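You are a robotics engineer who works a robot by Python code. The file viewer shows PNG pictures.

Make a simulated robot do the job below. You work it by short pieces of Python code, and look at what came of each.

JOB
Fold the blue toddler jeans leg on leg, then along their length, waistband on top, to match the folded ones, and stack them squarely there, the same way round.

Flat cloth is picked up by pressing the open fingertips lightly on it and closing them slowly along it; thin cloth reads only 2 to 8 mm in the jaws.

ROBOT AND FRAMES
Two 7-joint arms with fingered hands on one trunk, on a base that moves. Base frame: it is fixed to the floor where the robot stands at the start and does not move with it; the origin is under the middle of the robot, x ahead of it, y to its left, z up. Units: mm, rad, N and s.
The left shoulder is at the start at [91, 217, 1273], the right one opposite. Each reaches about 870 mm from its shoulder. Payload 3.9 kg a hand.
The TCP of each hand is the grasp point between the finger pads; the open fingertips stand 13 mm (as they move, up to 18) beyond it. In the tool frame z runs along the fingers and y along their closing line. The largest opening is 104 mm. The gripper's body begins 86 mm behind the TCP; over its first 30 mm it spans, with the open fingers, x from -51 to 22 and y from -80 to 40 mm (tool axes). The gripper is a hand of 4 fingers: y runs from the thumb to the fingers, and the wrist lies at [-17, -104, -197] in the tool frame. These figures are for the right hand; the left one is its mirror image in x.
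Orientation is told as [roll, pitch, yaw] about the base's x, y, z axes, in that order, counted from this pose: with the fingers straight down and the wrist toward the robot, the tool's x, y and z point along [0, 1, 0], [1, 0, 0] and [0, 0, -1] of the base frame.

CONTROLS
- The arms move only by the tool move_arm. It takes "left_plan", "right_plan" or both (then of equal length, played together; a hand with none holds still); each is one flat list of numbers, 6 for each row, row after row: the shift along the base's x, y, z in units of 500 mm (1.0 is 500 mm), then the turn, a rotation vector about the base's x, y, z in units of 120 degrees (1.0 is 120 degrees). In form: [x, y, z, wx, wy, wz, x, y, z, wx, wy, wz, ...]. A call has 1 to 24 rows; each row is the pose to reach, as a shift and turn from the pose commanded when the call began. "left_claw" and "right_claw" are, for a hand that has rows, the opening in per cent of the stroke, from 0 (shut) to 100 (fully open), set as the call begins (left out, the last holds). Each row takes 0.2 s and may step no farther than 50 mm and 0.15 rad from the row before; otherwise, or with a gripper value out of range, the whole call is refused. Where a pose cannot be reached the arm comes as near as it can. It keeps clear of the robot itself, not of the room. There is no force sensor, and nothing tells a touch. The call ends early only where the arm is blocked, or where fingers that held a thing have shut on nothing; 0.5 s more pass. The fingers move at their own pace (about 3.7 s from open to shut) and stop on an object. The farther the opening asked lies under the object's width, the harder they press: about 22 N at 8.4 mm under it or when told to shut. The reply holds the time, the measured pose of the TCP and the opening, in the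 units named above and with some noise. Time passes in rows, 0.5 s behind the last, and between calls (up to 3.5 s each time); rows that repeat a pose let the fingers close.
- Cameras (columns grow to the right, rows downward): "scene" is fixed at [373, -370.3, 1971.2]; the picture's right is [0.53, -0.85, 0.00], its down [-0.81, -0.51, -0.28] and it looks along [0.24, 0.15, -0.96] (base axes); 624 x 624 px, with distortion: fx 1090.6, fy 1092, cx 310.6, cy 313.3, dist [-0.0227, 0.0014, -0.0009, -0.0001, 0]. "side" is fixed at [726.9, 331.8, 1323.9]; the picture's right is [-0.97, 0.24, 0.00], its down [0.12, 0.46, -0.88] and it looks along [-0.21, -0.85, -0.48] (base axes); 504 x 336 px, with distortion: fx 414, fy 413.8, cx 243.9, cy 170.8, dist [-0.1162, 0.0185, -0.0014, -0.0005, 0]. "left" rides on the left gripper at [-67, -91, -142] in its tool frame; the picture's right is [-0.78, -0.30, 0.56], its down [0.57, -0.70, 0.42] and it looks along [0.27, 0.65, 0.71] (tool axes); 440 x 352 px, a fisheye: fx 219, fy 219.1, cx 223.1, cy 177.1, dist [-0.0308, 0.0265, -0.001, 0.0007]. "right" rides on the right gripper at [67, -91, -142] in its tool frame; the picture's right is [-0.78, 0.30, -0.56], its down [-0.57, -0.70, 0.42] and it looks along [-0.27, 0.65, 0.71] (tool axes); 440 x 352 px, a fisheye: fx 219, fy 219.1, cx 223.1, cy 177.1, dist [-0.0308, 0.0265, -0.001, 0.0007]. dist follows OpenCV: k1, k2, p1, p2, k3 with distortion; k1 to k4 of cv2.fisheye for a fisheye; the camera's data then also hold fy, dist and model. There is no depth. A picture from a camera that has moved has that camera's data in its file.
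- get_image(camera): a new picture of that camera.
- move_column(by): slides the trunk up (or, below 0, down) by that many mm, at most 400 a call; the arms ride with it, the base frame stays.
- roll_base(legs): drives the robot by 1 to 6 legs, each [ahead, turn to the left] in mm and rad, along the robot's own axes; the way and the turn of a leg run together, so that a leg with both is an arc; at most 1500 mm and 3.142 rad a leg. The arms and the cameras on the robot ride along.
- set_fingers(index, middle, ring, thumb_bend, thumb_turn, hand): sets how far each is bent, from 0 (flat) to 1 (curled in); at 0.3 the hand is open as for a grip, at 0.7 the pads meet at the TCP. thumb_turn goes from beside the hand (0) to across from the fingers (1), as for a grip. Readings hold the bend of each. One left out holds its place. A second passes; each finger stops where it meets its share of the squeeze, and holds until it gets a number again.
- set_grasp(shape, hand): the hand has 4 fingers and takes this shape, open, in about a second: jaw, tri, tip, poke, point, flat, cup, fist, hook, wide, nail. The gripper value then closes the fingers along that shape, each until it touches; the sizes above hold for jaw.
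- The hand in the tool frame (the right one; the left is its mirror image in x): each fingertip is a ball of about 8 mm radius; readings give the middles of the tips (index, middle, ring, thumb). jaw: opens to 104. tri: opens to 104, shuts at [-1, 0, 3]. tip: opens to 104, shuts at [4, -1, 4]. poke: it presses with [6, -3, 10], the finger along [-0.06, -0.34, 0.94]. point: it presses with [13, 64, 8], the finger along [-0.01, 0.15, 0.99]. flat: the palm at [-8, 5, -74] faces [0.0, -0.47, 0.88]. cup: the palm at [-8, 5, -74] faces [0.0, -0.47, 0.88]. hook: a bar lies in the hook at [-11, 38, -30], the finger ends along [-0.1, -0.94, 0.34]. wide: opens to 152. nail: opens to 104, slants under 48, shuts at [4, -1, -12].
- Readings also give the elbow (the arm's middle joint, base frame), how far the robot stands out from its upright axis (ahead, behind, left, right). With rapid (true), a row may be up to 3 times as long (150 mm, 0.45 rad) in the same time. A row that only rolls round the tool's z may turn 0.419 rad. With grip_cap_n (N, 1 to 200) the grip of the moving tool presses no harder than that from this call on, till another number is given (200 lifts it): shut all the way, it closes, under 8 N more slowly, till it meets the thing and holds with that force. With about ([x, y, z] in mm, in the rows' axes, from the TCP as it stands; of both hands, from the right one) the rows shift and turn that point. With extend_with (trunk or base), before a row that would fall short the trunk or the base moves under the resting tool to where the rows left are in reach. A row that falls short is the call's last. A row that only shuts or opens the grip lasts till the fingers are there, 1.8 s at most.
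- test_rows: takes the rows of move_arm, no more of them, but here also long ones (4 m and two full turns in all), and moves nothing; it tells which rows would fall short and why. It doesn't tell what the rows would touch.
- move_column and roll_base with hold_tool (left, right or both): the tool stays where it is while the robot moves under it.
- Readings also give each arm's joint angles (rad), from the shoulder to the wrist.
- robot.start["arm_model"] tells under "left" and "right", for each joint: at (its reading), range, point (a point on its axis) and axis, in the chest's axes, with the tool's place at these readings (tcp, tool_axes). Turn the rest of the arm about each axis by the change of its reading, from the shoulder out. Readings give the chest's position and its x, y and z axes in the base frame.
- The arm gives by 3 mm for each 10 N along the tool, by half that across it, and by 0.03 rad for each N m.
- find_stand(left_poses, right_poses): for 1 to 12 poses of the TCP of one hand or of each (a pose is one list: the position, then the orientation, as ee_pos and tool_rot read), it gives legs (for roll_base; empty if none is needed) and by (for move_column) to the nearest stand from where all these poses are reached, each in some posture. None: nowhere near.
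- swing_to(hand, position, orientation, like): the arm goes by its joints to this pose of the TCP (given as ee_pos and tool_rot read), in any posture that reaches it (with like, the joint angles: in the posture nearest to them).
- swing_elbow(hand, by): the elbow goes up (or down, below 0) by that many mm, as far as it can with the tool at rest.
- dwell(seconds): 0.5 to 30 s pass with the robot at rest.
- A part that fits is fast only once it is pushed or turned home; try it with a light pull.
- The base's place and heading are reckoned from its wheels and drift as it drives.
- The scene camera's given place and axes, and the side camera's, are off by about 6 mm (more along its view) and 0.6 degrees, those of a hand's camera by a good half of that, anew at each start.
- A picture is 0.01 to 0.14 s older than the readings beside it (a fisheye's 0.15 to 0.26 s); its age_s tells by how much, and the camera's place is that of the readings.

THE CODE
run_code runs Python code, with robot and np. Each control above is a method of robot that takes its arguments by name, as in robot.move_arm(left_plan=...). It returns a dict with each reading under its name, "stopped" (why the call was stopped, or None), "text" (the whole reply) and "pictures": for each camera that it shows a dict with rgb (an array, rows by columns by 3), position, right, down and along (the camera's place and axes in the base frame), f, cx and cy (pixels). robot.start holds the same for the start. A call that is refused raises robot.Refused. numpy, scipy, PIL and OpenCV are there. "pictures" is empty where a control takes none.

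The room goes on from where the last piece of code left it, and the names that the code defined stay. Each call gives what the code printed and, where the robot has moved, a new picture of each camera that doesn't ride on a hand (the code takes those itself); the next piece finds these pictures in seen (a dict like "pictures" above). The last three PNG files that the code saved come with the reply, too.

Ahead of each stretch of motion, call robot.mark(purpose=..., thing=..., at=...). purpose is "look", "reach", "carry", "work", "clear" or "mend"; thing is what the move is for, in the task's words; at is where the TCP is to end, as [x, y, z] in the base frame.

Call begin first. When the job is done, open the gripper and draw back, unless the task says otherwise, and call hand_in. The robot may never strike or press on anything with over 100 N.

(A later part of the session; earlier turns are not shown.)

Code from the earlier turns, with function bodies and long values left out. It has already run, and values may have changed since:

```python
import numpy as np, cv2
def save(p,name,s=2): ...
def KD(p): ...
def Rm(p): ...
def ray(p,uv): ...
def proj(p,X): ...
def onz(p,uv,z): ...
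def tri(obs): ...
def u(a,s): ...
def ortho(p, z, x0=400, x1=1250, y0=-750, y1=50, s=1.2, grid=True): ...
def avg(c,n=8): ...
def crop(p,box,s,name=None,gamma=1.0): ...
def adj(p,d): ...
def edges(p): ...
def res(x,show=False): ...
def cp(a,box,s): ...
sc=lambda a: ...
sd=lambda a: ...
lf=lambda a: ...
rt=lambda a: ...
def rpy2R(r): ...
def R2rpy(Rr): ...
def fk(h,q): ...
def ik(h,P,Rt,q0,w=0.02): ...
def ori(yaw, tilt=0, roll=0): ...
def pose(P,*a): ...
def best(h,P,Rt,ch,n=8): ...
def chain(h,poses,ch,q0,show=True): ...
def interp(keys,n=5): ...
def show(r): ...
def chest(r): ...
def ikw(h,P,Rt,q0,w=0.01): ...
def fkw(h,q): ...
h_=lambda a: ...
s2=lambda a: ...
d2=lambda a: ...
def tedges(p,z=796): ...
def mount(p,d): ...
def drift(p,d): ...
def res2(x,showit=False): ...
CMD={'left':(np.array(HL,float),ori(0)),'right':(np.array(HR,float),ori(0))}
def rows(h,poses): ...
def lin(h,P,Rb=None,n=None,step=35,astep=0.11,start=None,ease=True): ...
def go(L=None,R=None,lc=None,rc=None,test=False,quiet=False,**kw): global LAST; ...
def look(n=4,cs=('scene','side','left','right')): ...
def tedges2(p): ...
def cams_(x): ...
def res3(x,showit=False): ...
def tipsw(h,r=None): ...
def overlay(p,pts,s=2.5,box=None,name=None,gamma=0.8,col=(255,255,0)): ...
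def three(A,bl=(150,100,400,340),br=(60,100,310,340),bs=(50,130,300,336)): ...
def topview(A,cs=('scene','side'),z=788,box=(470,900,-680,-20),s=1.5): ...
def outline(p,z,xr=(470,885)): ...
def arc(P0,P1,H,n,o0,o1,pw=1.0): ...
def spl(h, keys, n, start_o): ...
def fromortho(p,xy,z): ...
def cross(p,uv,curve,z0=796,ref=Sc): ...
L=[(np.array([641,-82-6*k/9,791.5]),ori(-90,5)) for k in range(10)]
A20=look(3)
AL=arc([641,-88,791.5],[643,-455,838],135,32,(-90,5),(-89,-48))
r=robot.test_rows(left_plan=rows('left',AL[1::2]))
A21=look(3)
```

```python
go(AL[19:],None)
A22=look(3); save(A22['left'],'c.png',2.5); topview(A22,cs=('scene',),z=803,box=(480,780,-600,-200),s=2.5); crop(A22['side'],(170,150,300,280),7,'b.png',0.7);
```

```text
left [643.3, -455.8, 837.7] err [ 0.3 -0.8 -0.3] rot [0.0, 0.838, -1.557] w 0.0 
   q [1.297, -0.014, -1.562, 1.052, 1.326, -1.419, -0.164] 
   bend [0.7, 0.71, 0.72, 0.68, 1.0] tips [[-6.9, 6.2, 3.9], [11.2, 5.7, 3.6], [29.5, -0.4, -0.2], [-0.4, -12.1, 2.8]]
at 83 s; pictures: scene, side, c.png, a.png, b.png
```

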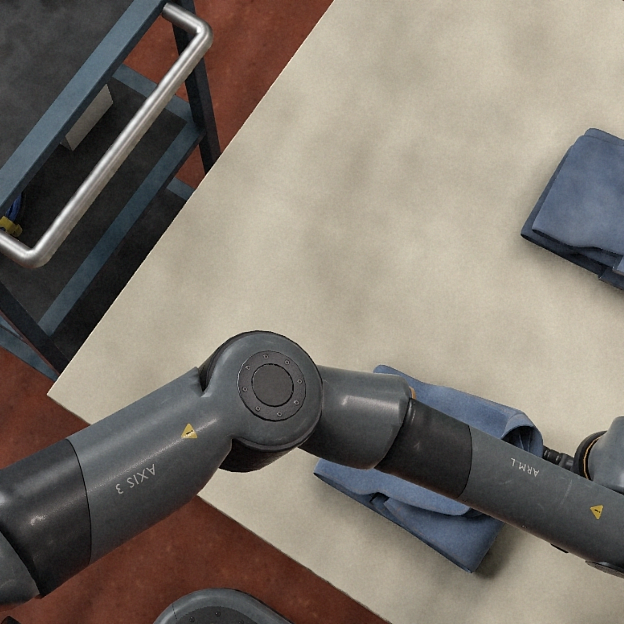

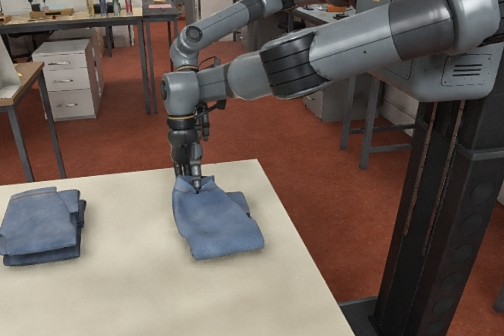

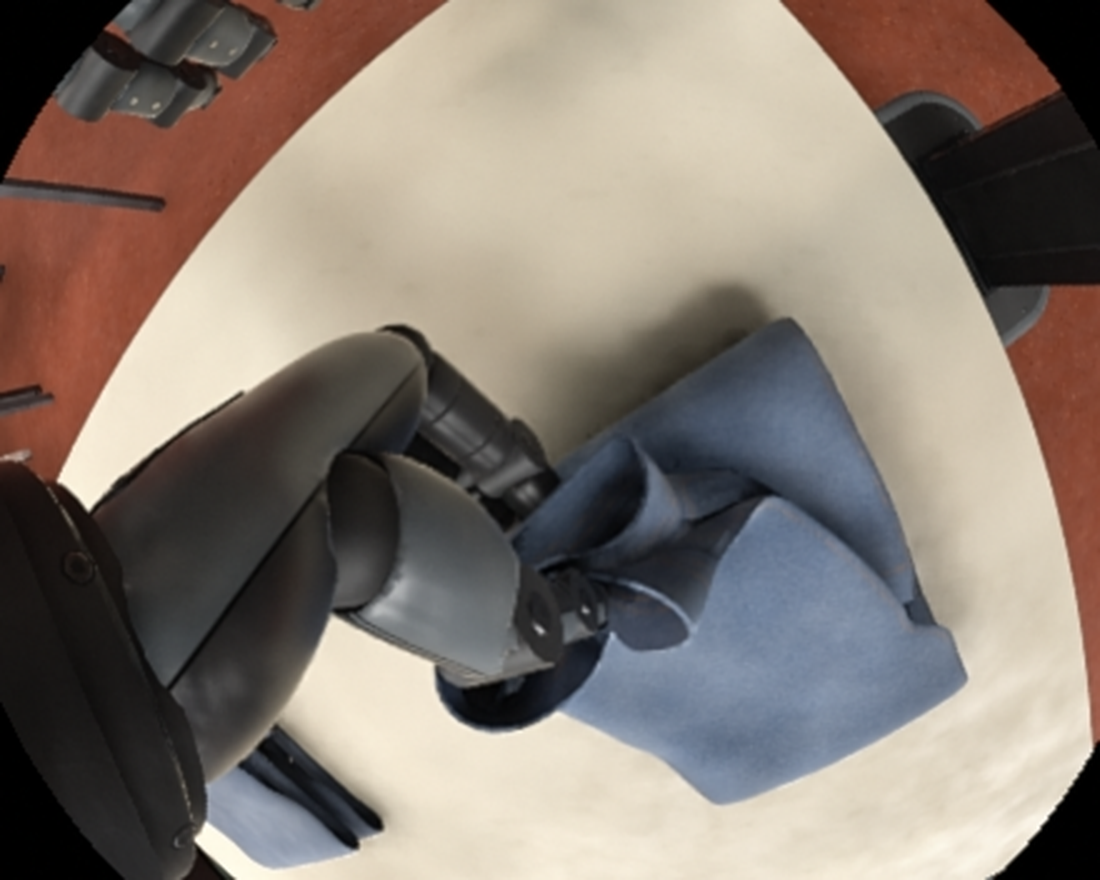

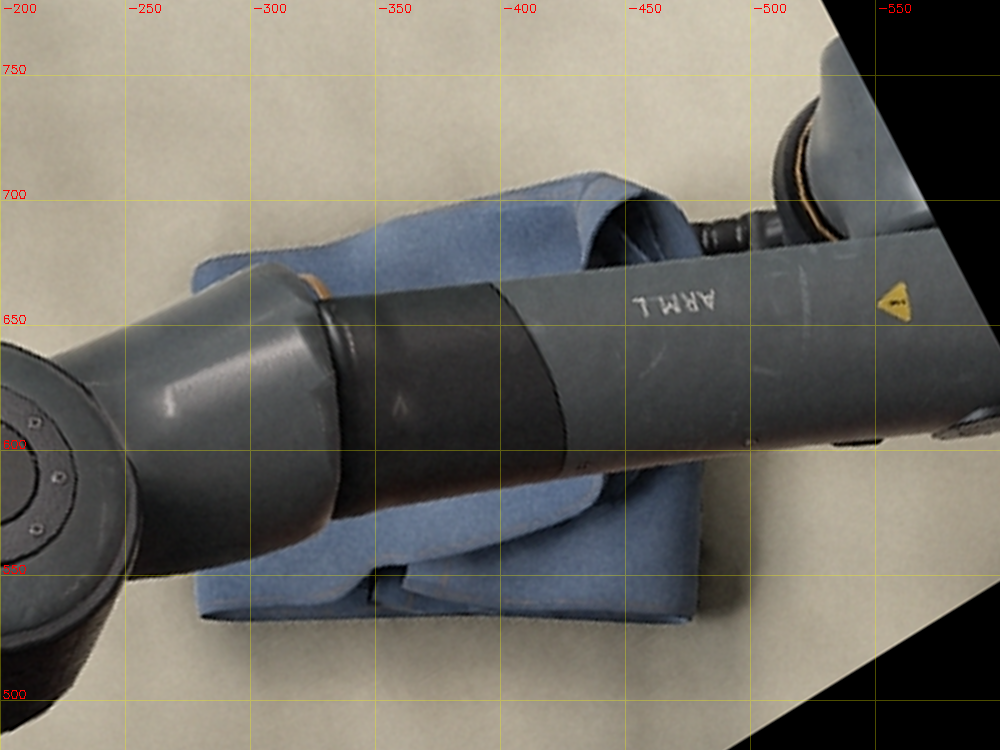

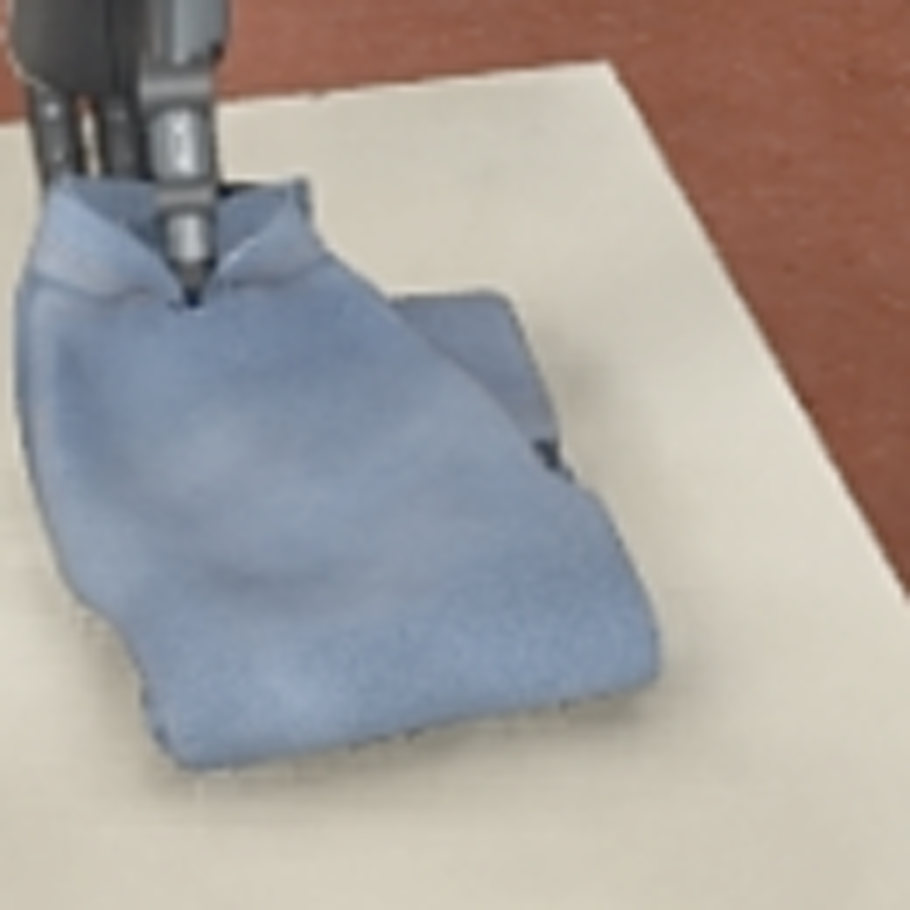

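```python
go(lin('left',[638,-457,830],ori(-89,-48),n=2),None,quiet=True)
robot.mark(purpose='clear',thing='waistband of the folded blue toddler jeans',at=[638,-515,830])
L=spl('left',[([638,-461,830],(-89,-45)),([638,-474,829],(-89,-33)),([638,-494,826],(-89,-20)),([638,-516,828],(-89,-14))],12,(-89,-48))
go(L,None,lc=24)
A23=look(3); save(A23['left'],'c.png',2.5); topview(A23,cs=('scene',),z=803,box=(480,780,-600,-200),s=2.5); crop(A23['side'],(170,150,300,280),7,'b.png',0.7);
```

```text
left [637.8, -516.6, 827.6] err [-0.2 -0.6 -0.4] rot [-0.004, 0.244, -1.558] w 23.7 
   q [1.129, 0.241, -1.438, 1.389, 1.227, -0.942, -0.164] 
   bend [0.61, 0.61, 0.6, 0.61, 1.0] tips [[-9.3, 19.9, 3.7], [11.0, 20.4, 3.7], [31.5, 21.1, -0.2], [0.0, -20.7, 2.5]]
at 87 s; pictures: scene, side, c.png, a.png, b.png
```

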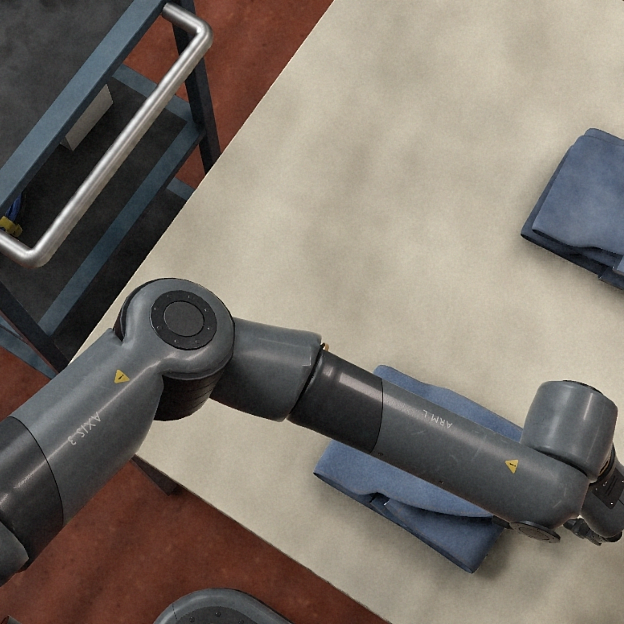

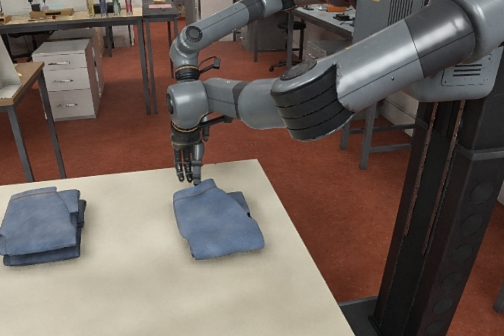

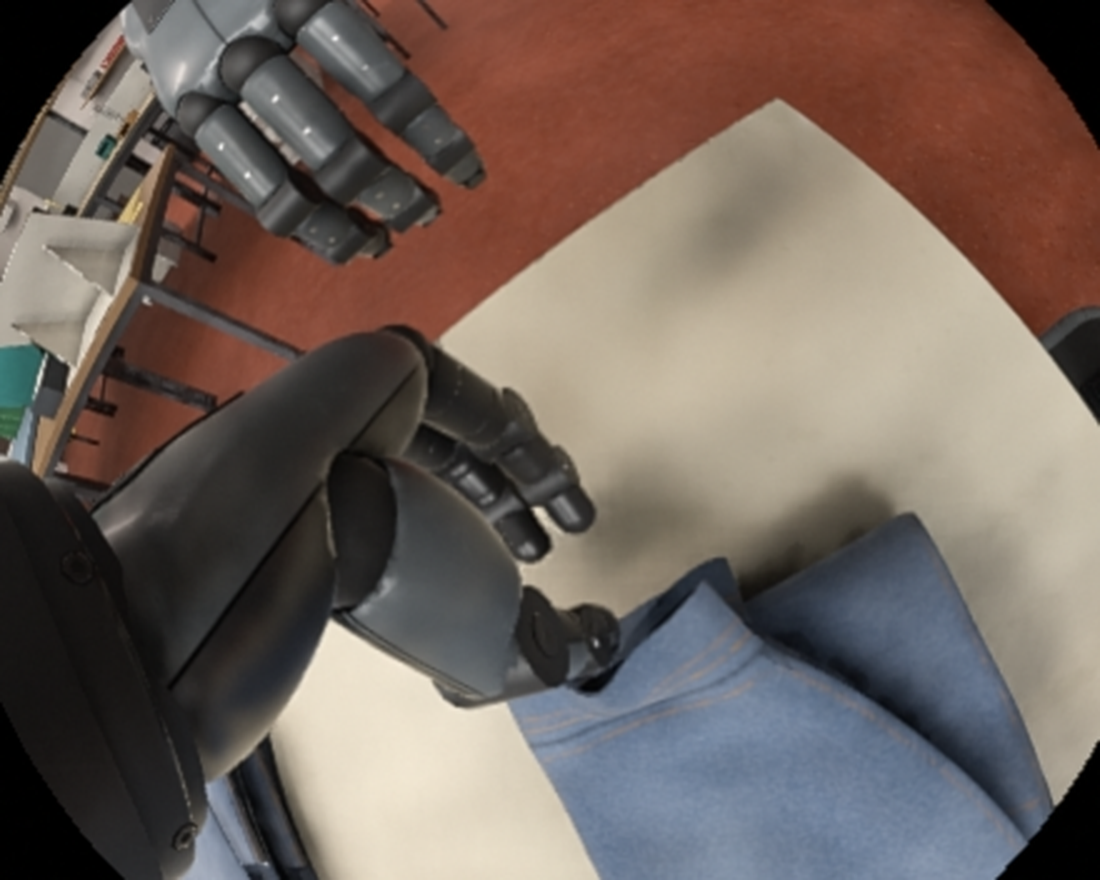

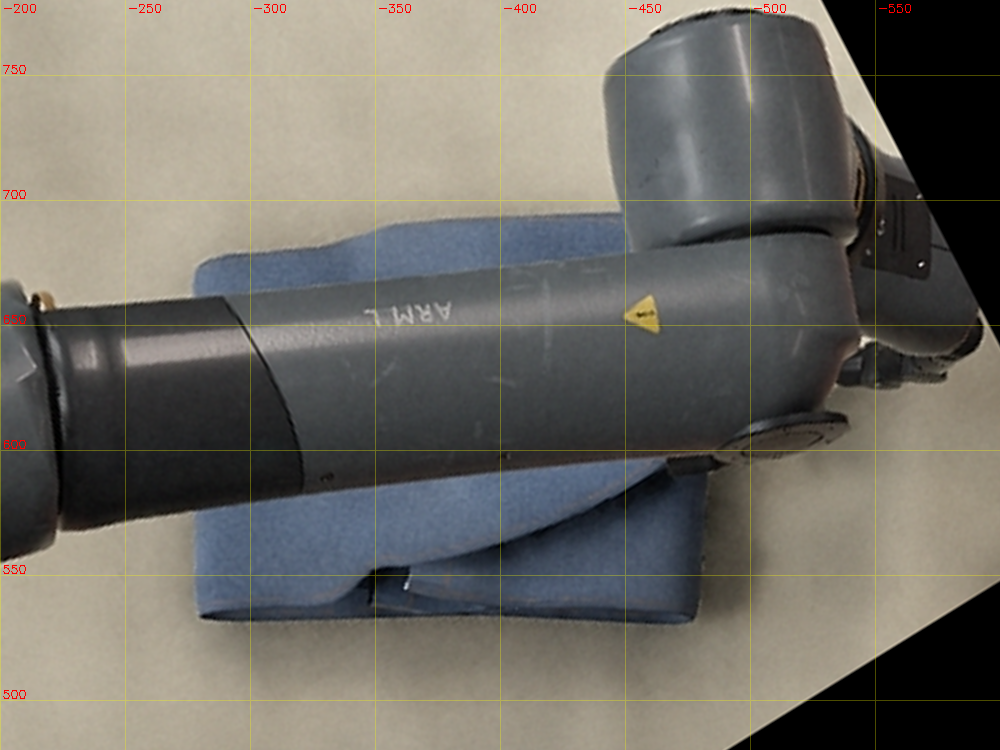

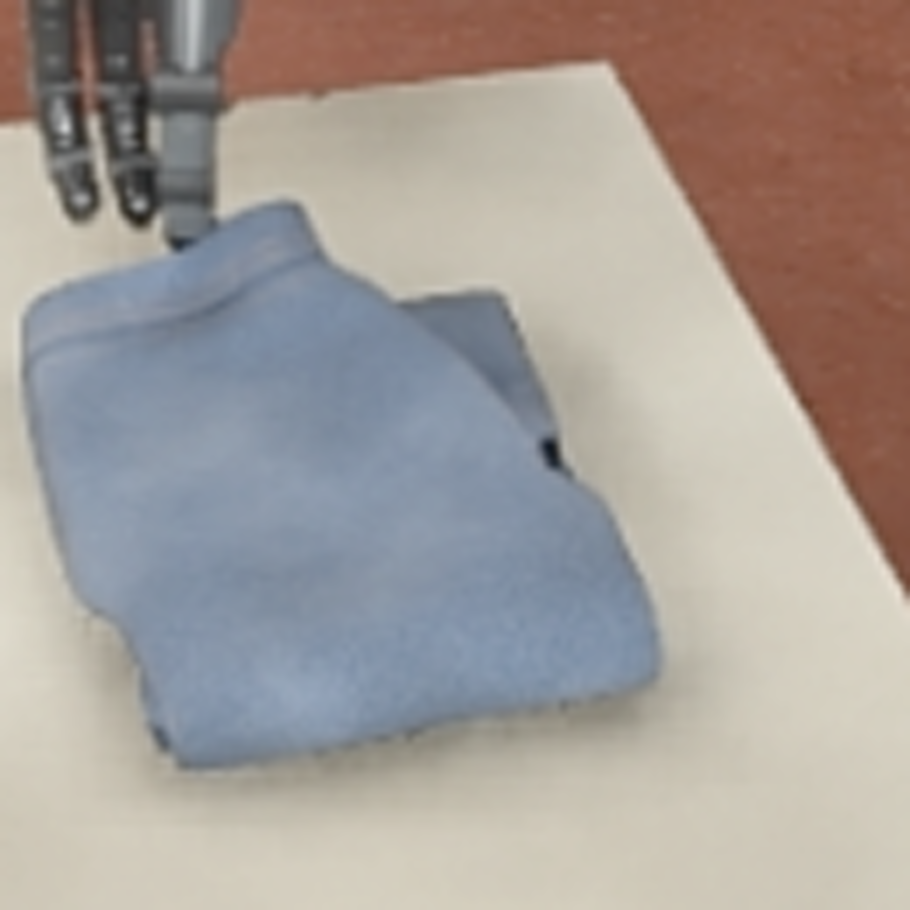

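```python
robot.mark(purpose='reach',thing='both ends of the folded blue toddler jeans',at=[603,-285,800])
L=spl('left',[([637,-512,866],(-89,-10)),([626,-440,892],(-90,-4)),([610,-325,888],(-90,3)),([603,-270,865],(-90,8))],15,(-89,-14))
R=[CMD['right']]*5+lin('right',[612,-550,865],ori(90,8),n=10)
go(L,R,test=True); go(L,R,lc=62,rc=72)
A24=look(4); save(A24['left'],'c.png',2.5); topview(A24,cs=('scene',),z=805,box=(480,780,-600,-200),s=2.5); save(A24['right'],'b.png',2.5)
```

```text
every row is in reach
left fingertips at the last pose, as now bent (base frame): [[594.0, -290.0, 864.0], [614.0, -290.0, 864.0], [634.0, -291.0, 868.0], [603.0, -250.0, 859.0]]
right fingertips at the last pose, as now bent (base frame): [[602.0, -511.0, 866.0], [623.0, -511.0, 866.0], [645.0, -511.0, 870.0], [612.0, -589.0, 856.0]]
left [603.2, -269.8, 864.7] err [ 0.2  0.2 -0.3] rot [0.0, -0.136, -1.567] w 64.7 
   q [0.738, 1.189, -1.182, 2.077, 1.707, -0.646, -0.82] 
   bend [0.45, 0.45, 0.45, 0.45, 1.0] tips [[-10.2, 40.6, 4.1], [11.3, 40.2, 4.6], [32.9, 39.8, 0.1], [0.7, -41.1, 3.8]]
right [611.5, -549.8, 865.1] err [-0.5  0.2  0.1] rot [0.003, -0.136, 1.569] w 73.1 
   q [0.452, 1.222, -0.789, 1.934, 1.899, -0.942, -1.168] 
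   bend [0.41, 0.41, 0.41, 0.42, 0.99] tips [[10.7, 44.4, 4.2], [-11.1, 44.7, 3.5], [-33.6, 45.2, 1.2], [-0.4, -45.7, 3.2]]
at 91 s; pictures: scene, side, c.png, a.png, b.png
```

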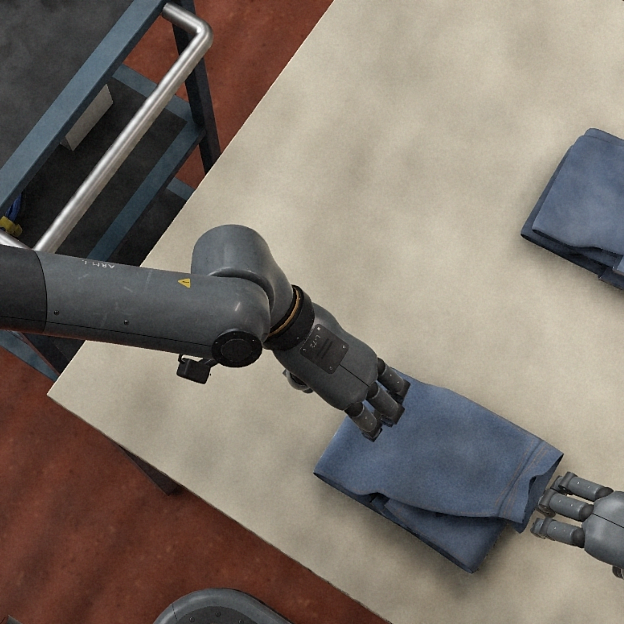

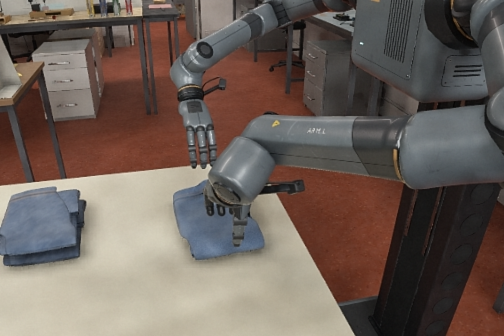

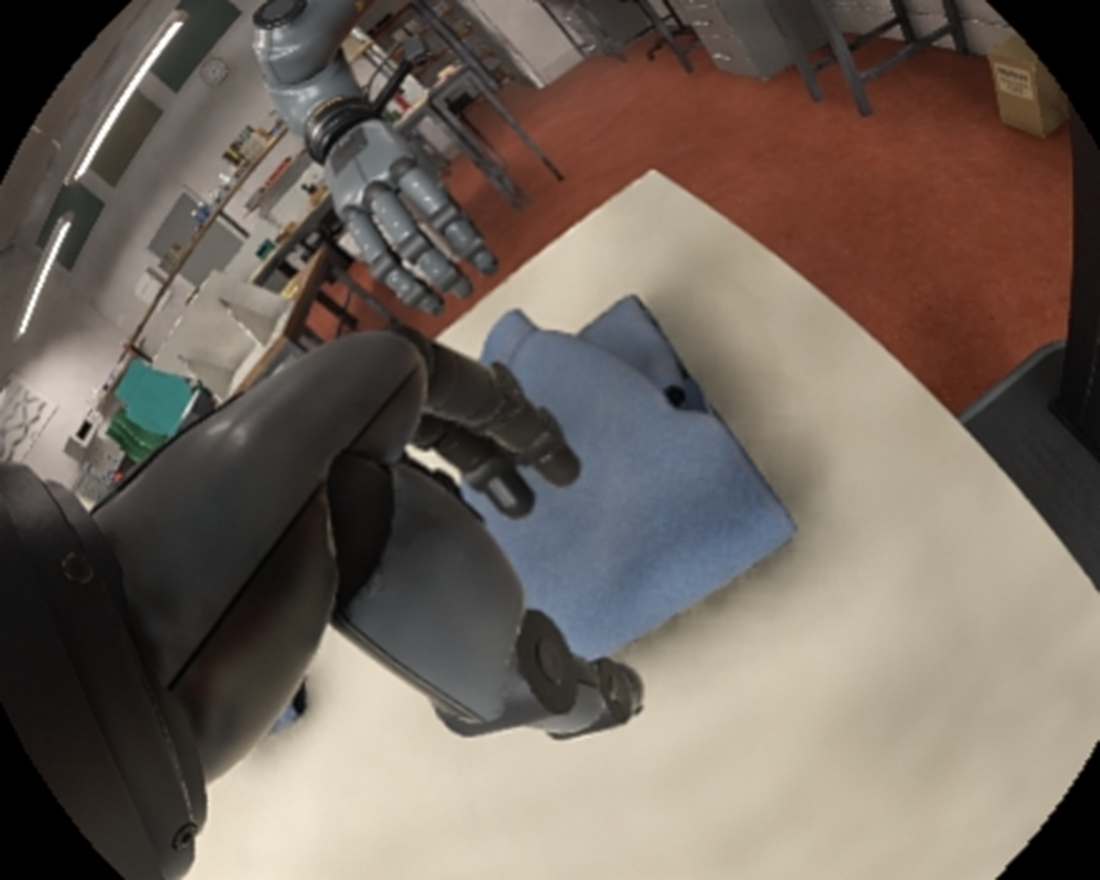

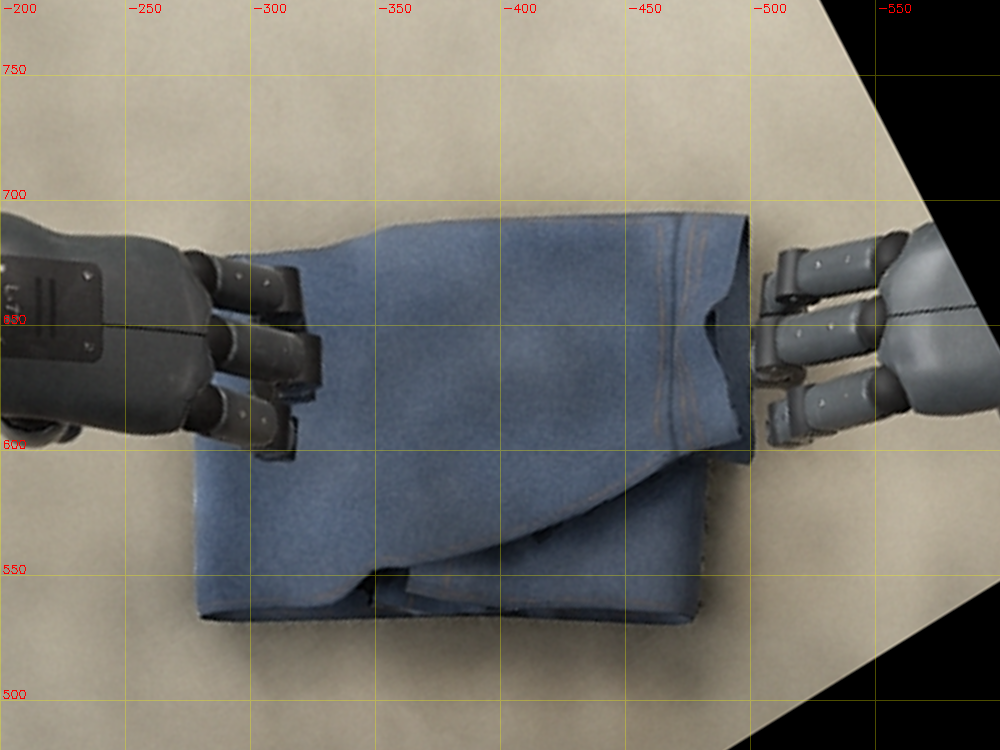

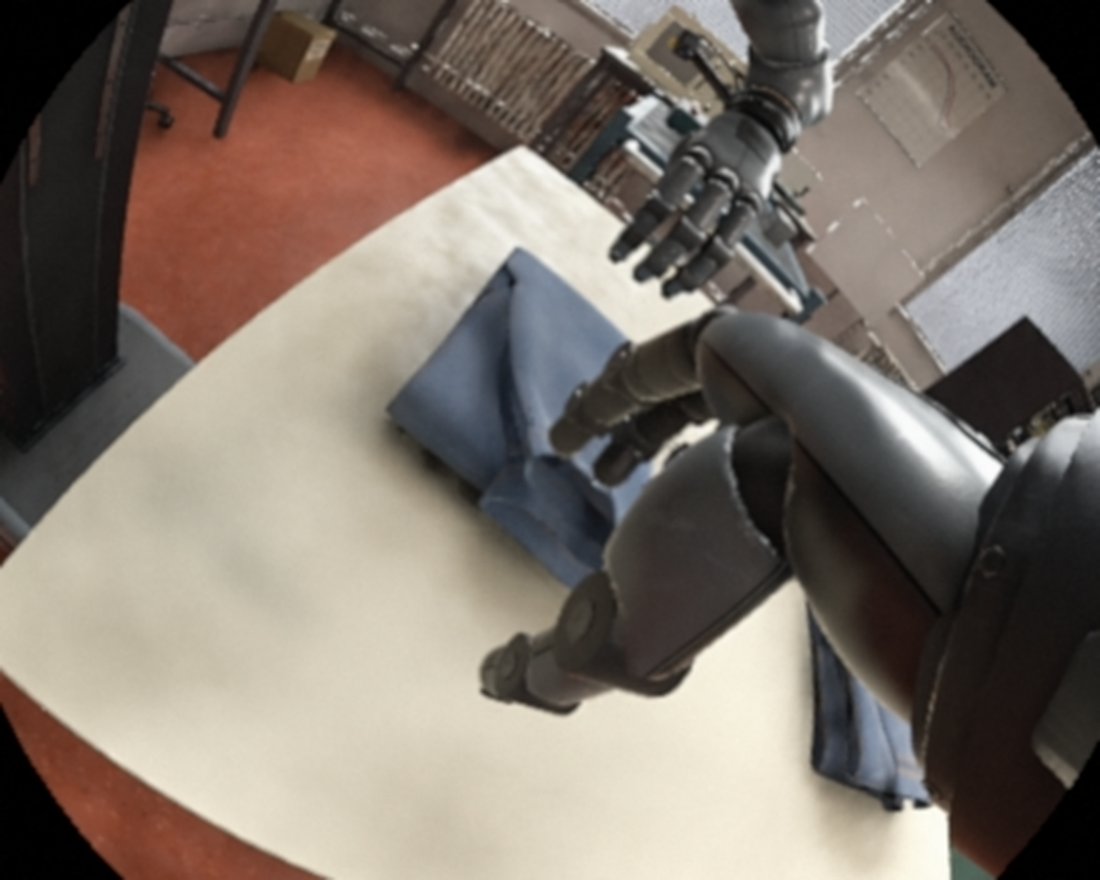

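```python
L=spl('left',[([603,-288,845],(-90,7.5)),([603,-294,820],(-90,7)),([603,-294,793.5],(-90,7))],10,(-90,8))
R=spl('right',[([614,-490,866],(90,8)),([614,-473,835],(90,7.5)),([614,-473,793.5],(90,7))],10,(90,8))
go(L,R,lc=45,rc=64)
A25=look(3); overlay(A25['left'],[],4,(130,80,400,340),'c.png',0.6); overlay(A25['right'],[],4,(60,80,330,340),'b.png',0.6); topview(A25,cs=('scene',),z=805,box=(480,780,-600,-200),s=2.5)
```

```text
left [603.1, -295.2, 797.6] err [ 0.1 -1.2  4.1] rot [0.005, -0.133, -1.576] w 46.8 
   q [0.712, 1.011, -1.278, 1.906, 1.609, -0.579, -0.852] 
   bend [0.52, 0.52, 0.52, 0.52, 1.0] tips [[-10.1, 31.6, 4.2], [10.8, 31.0, 4.2], [32.0, 30.8, -0.4], [-0.3, -32.4, 3.6]]
right [613.9, -472.3, 797.4] err [-0.1  0.7  3.9] rot [-0.005, -0.133, 1.573] w 66.1 
   q [0.506, 0.97, -0.969, 1.822, 1.656, -0.827, -1.063] 
   bend [0.44, 0.44, 0.44, 0.44, 0.99] tips [[10.1, 40.2, 4.6], [-11.0, 41.6, 3.4], [-32.5, 41.5, 1.5], [0.2, -41.9, 2.6]]
at 93 s; pictures: scene, side, c.png, b.png, a.png
```

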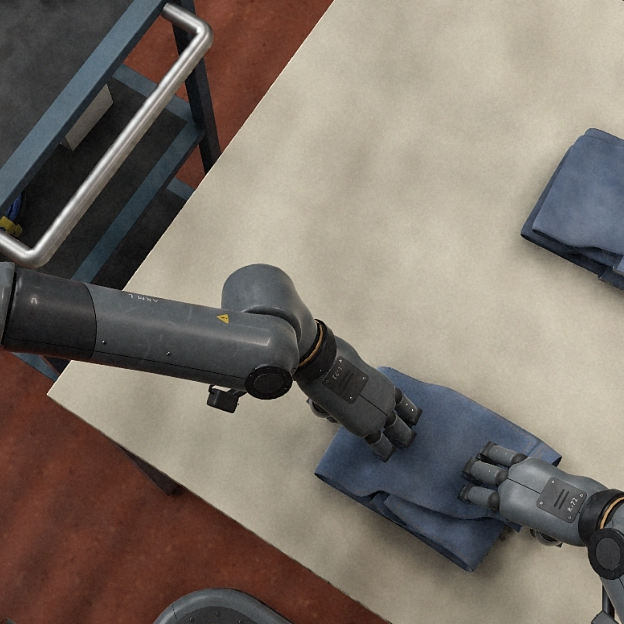

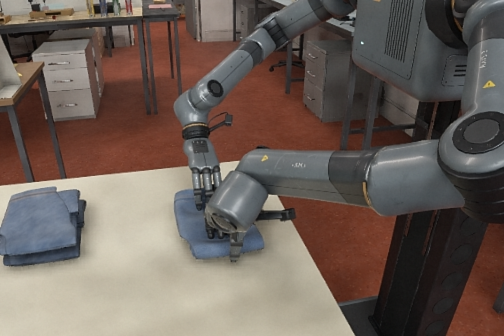

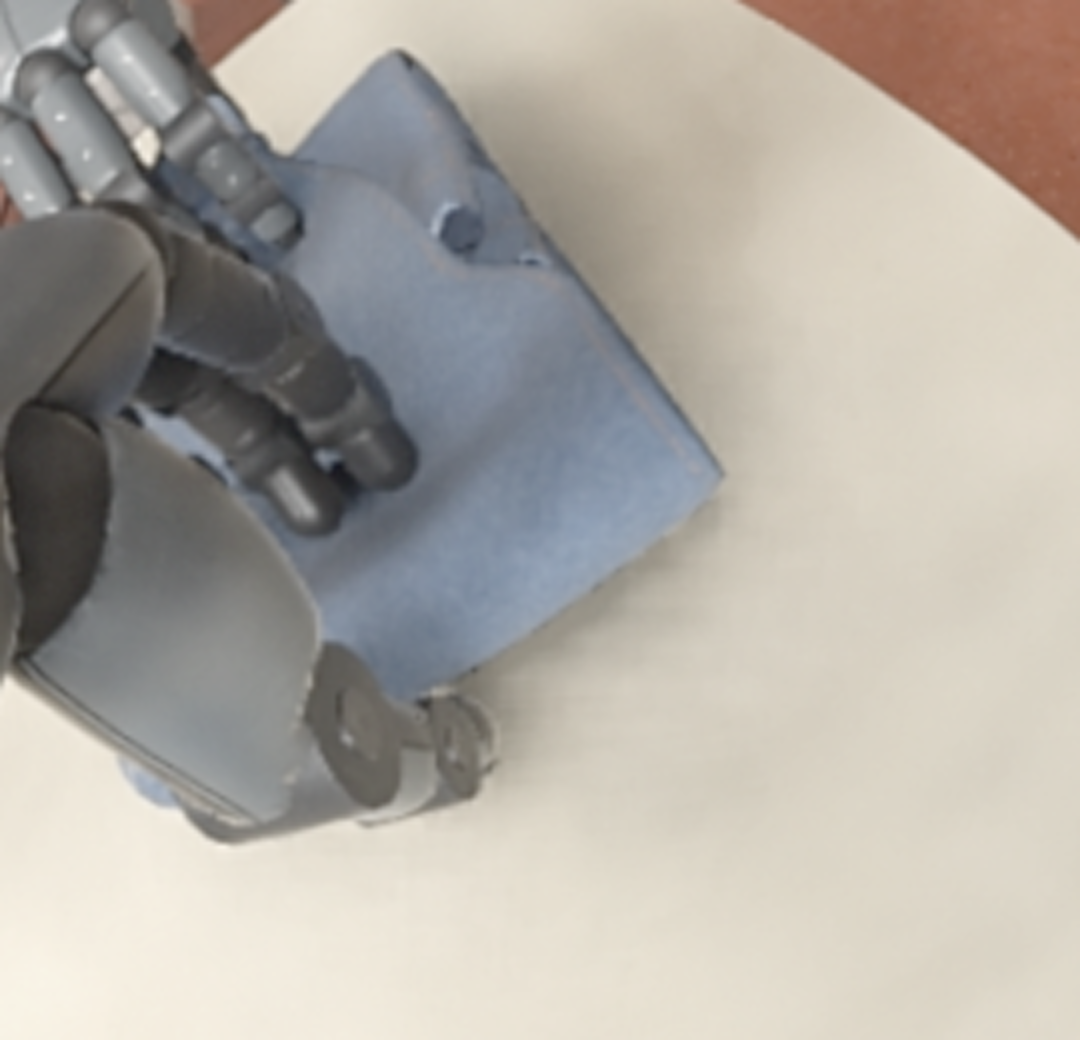

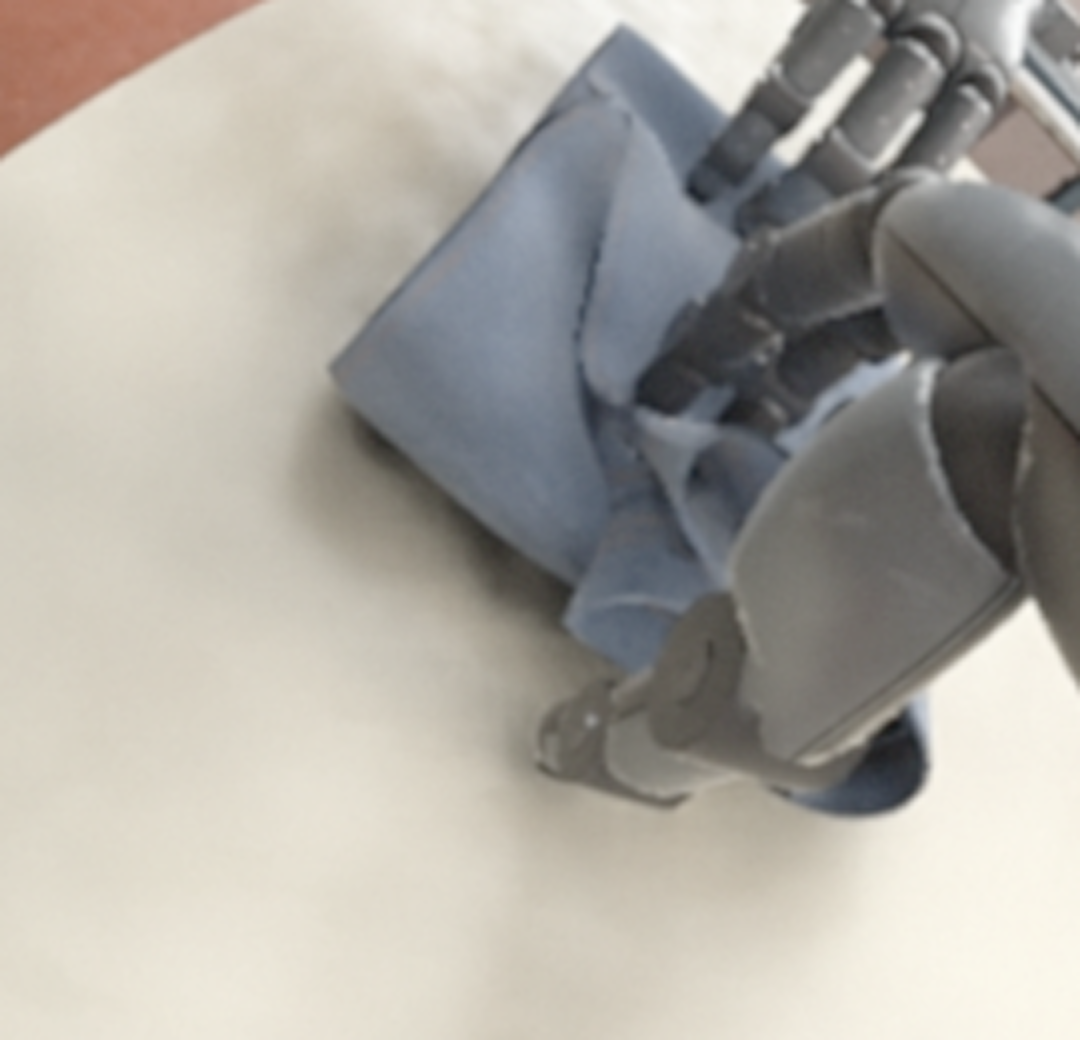

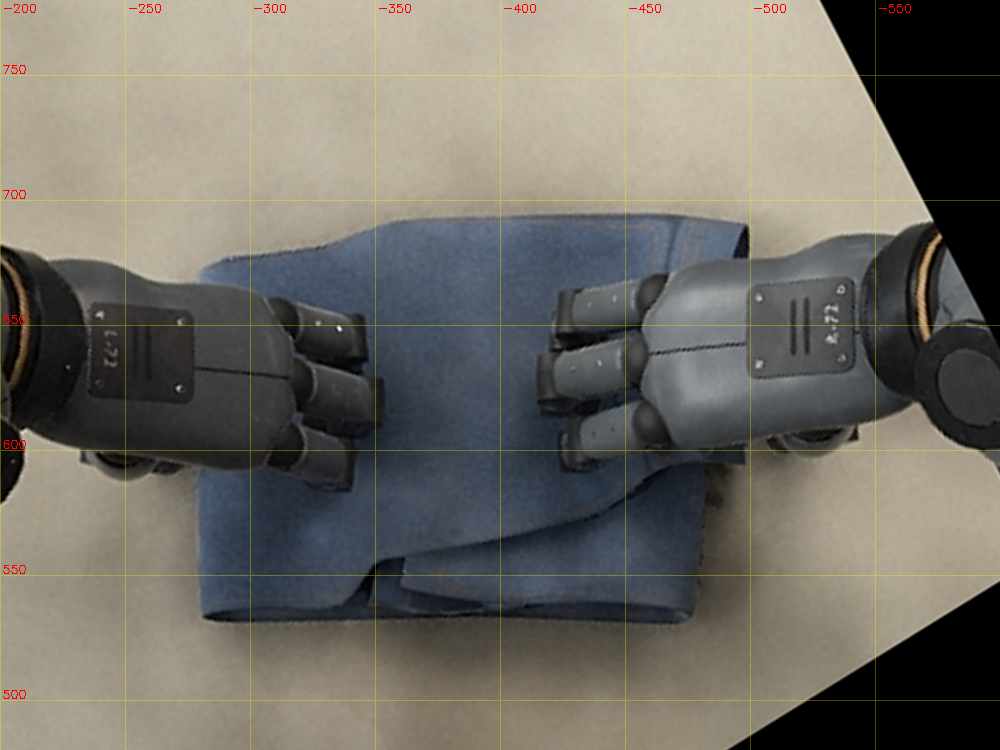

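```python
robot.mark(purpose='carry',thing='folded blue toddler jeans: pinch both ends and take them to the stack',at=[975,-375,845])
L=[];R=[]
for k in range(1,12):
    t=0.2*k
    d=max(31.5-14*t,13.5); tl=np.degrees(np.arcsin(9.2/(2*d))); L.append((np.array([603,-325+d*np.cos(np.radians(tl))+2*min(t/1.3,1),793.8]),ori(-90,tl)))
    d=max(41.5-14*t,17.5); tl=np.degrees(np.arcsin(12.5/(2*d))); R.append((np.array([614,-432-d*np.cos(np.radians(tl))-1*min(t/1.7,1),793.8]),ori(90,tl)))
go(L,R,lc=0,rc=0)
A26=look(3); overlay(A26['left'],[],4,(130,80,400,340),'c.png',0.6); overlay(A26['right'],[],4,(60,80,330,340),'b.png',0.6); topview(A26,cs=('scene',),z=805,box=(480,780,-600,-200),s=2.5)
```

```text
left [603.2, -311.9, 799.3] err [ 0.2 -1.6  5.5] rot [0.007, -0.353, -1.573] w 5.5 
   q [0.557, 0.955, -1.082, 1.803, 1.95, -0.616, -1.253] 
   bend [0.67, 0.67, 0.7, 0.66, 1.0] tips [[-8.5, 10.5, 4.3], [11.1, 11.4, 4.4], [30.0, 5.9, 1.0], [1.3, -11.2, 2.5]]
right [614.4, -449.1, 799.8] err [0.4 0.2 6. ] rot [-0.004, -0.363, 1.576] w 23.3 
   q [0.415, 0.883, -0.831, 1.702, 1.916, -0.871, -1.353] 
   bend [0.63, 0.63, 0.7, 0.6, 1.0] tips [[8.5, 17.4, 4.2], [-11.8, 16.6, 5.8], [-29.7, 4.8, 1.3], [-0.2, -25.7, 3.3]]
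at 96 s; pictures: scene, side, c.png, b.png, a.png
```

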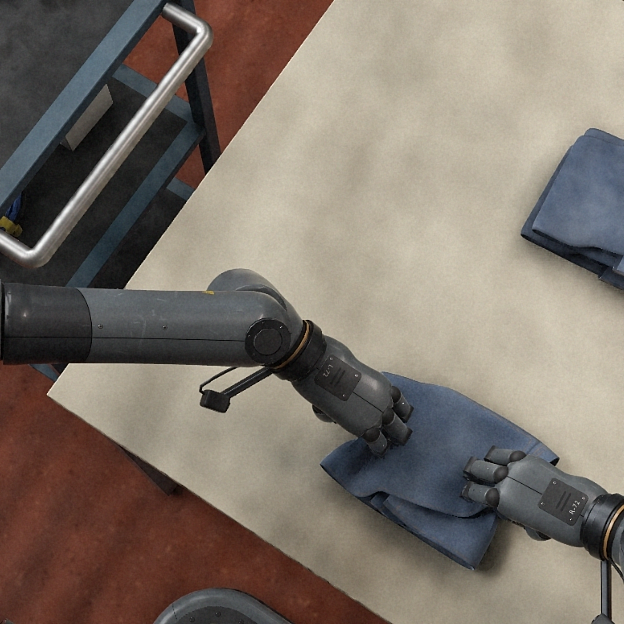

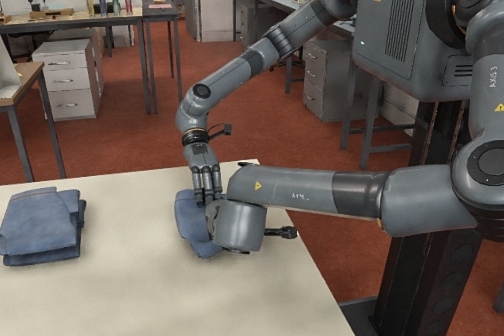

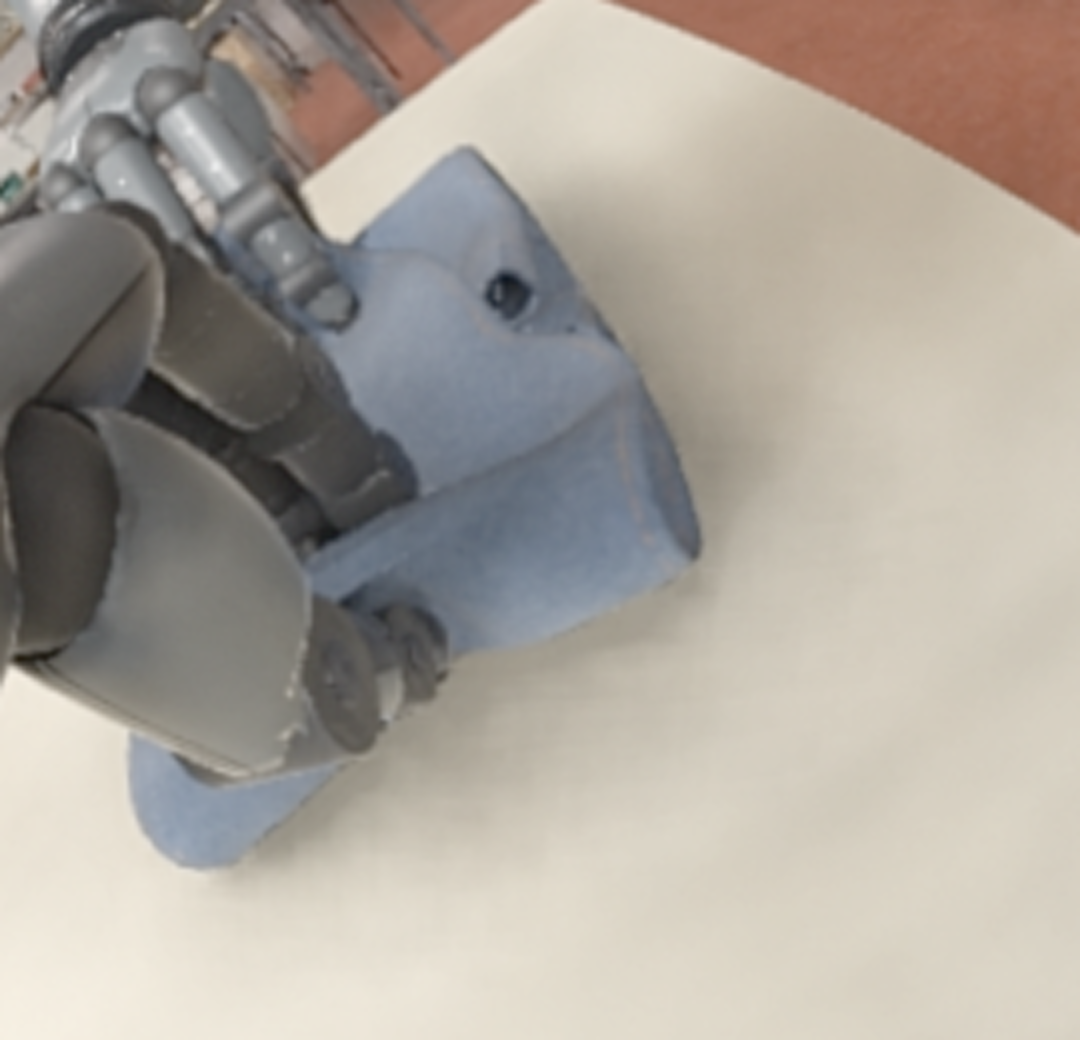

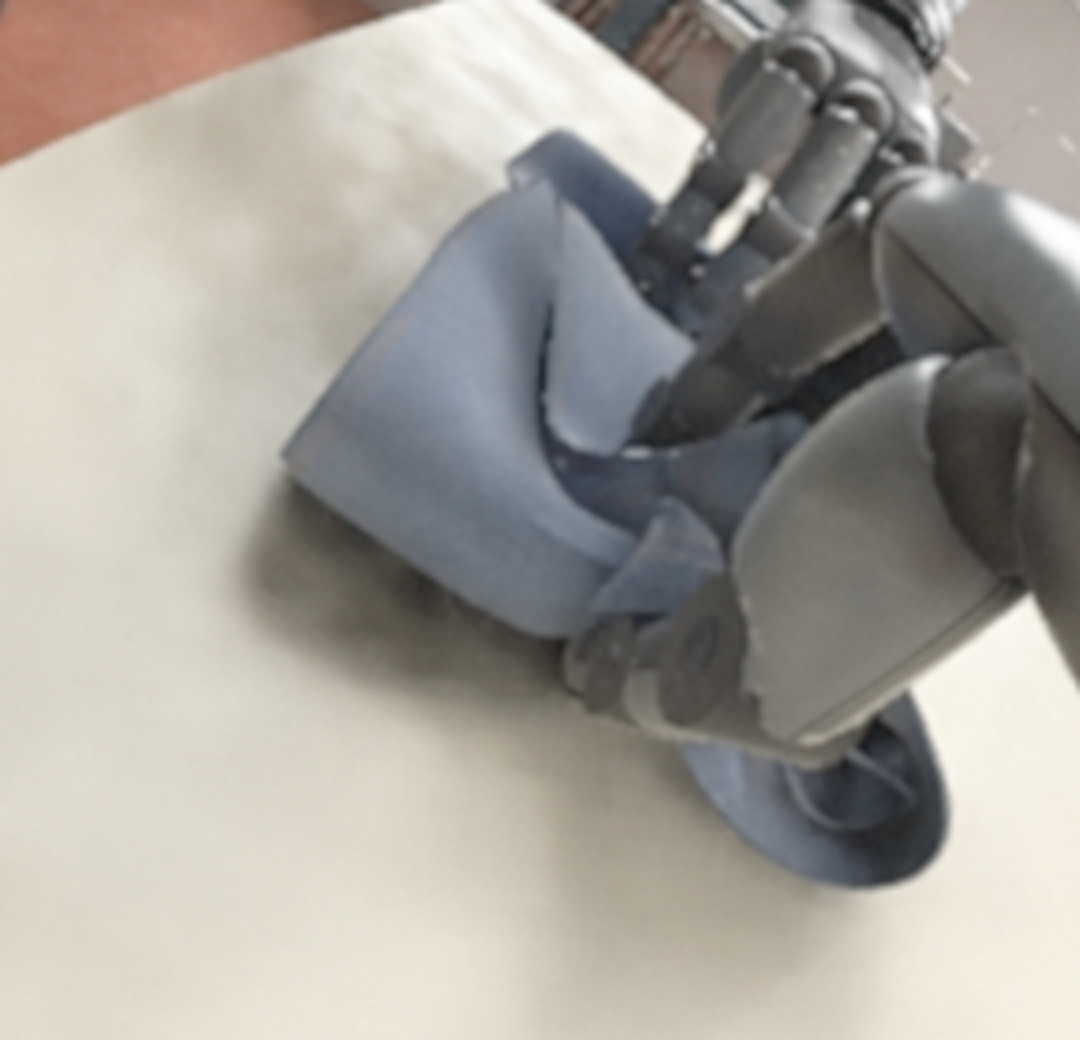

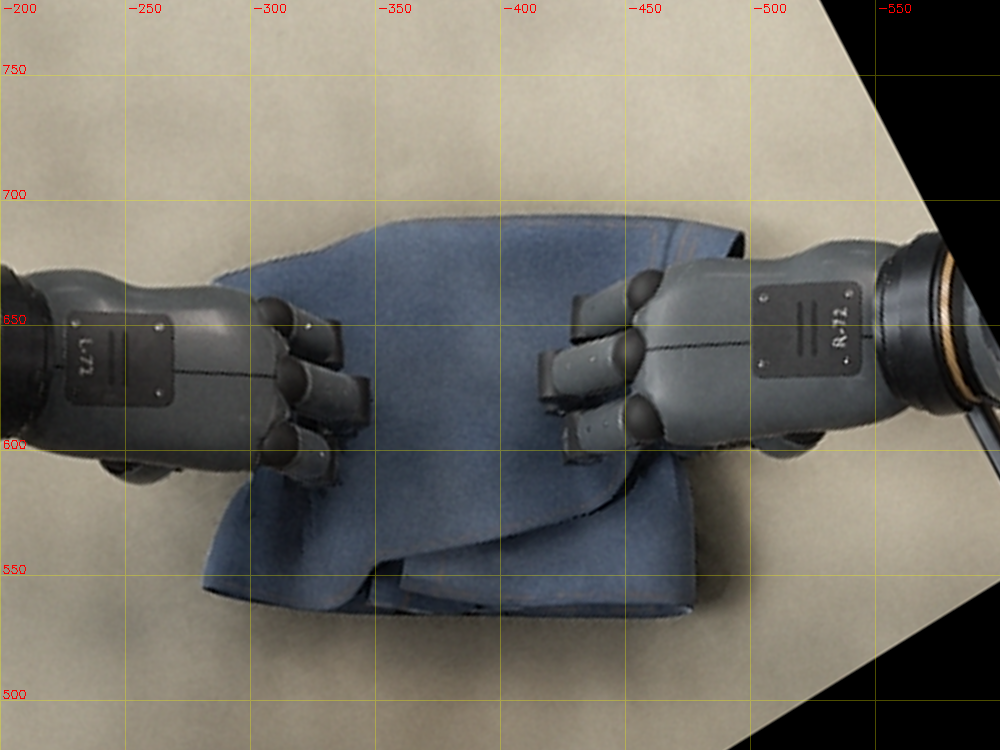

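```python
L=lin('left',[603,-311,798],n=2); R=lin('right',[614,-447,797.5],n=2)
go(L+[L[-1]]*3,R+[R[-1]]*3)
A27=look(3,('right',)); overlay(A27['right'],[],4,(60,80,330,340),'b.png',0.6);
```

```text
left [603.0, -312.1, 800.9] err [ 0.  -1.1  2.9] rot [0.003, -0.351, -1.572] w 5.2 
   q [0.56, 0.958, -1.084, 1.81, 1.944, -0.614, -1.243] 
   bend [0.67, 0.67, 0.71, 0.66, 1.0] tips [[-8.5, 10.5, 4.3], [11.1, 11.4, 4.4], [30.3, 4.6, 1.3], [1.3, -11.2, 2.5]]
right [614.2, -446.6, 801.7] err [0.2 0.4 4.2] rot [0.0, -0.368, 1.574] w 7.1 
   q [0.414, 0.883, -0.829, 1.709, 1.918, -0.871, -1.347] 
   bend [0.66, 0.66, 0.71, 0.63, 1.0] tips [[8.4, 9.6, 5.2], [-11.2, 11.8, 5.2], [-29.7, 4.8, 1.3], [0.1, -13.0, 0.5]]
at 98 s; pictures: scene, side, b.png
```

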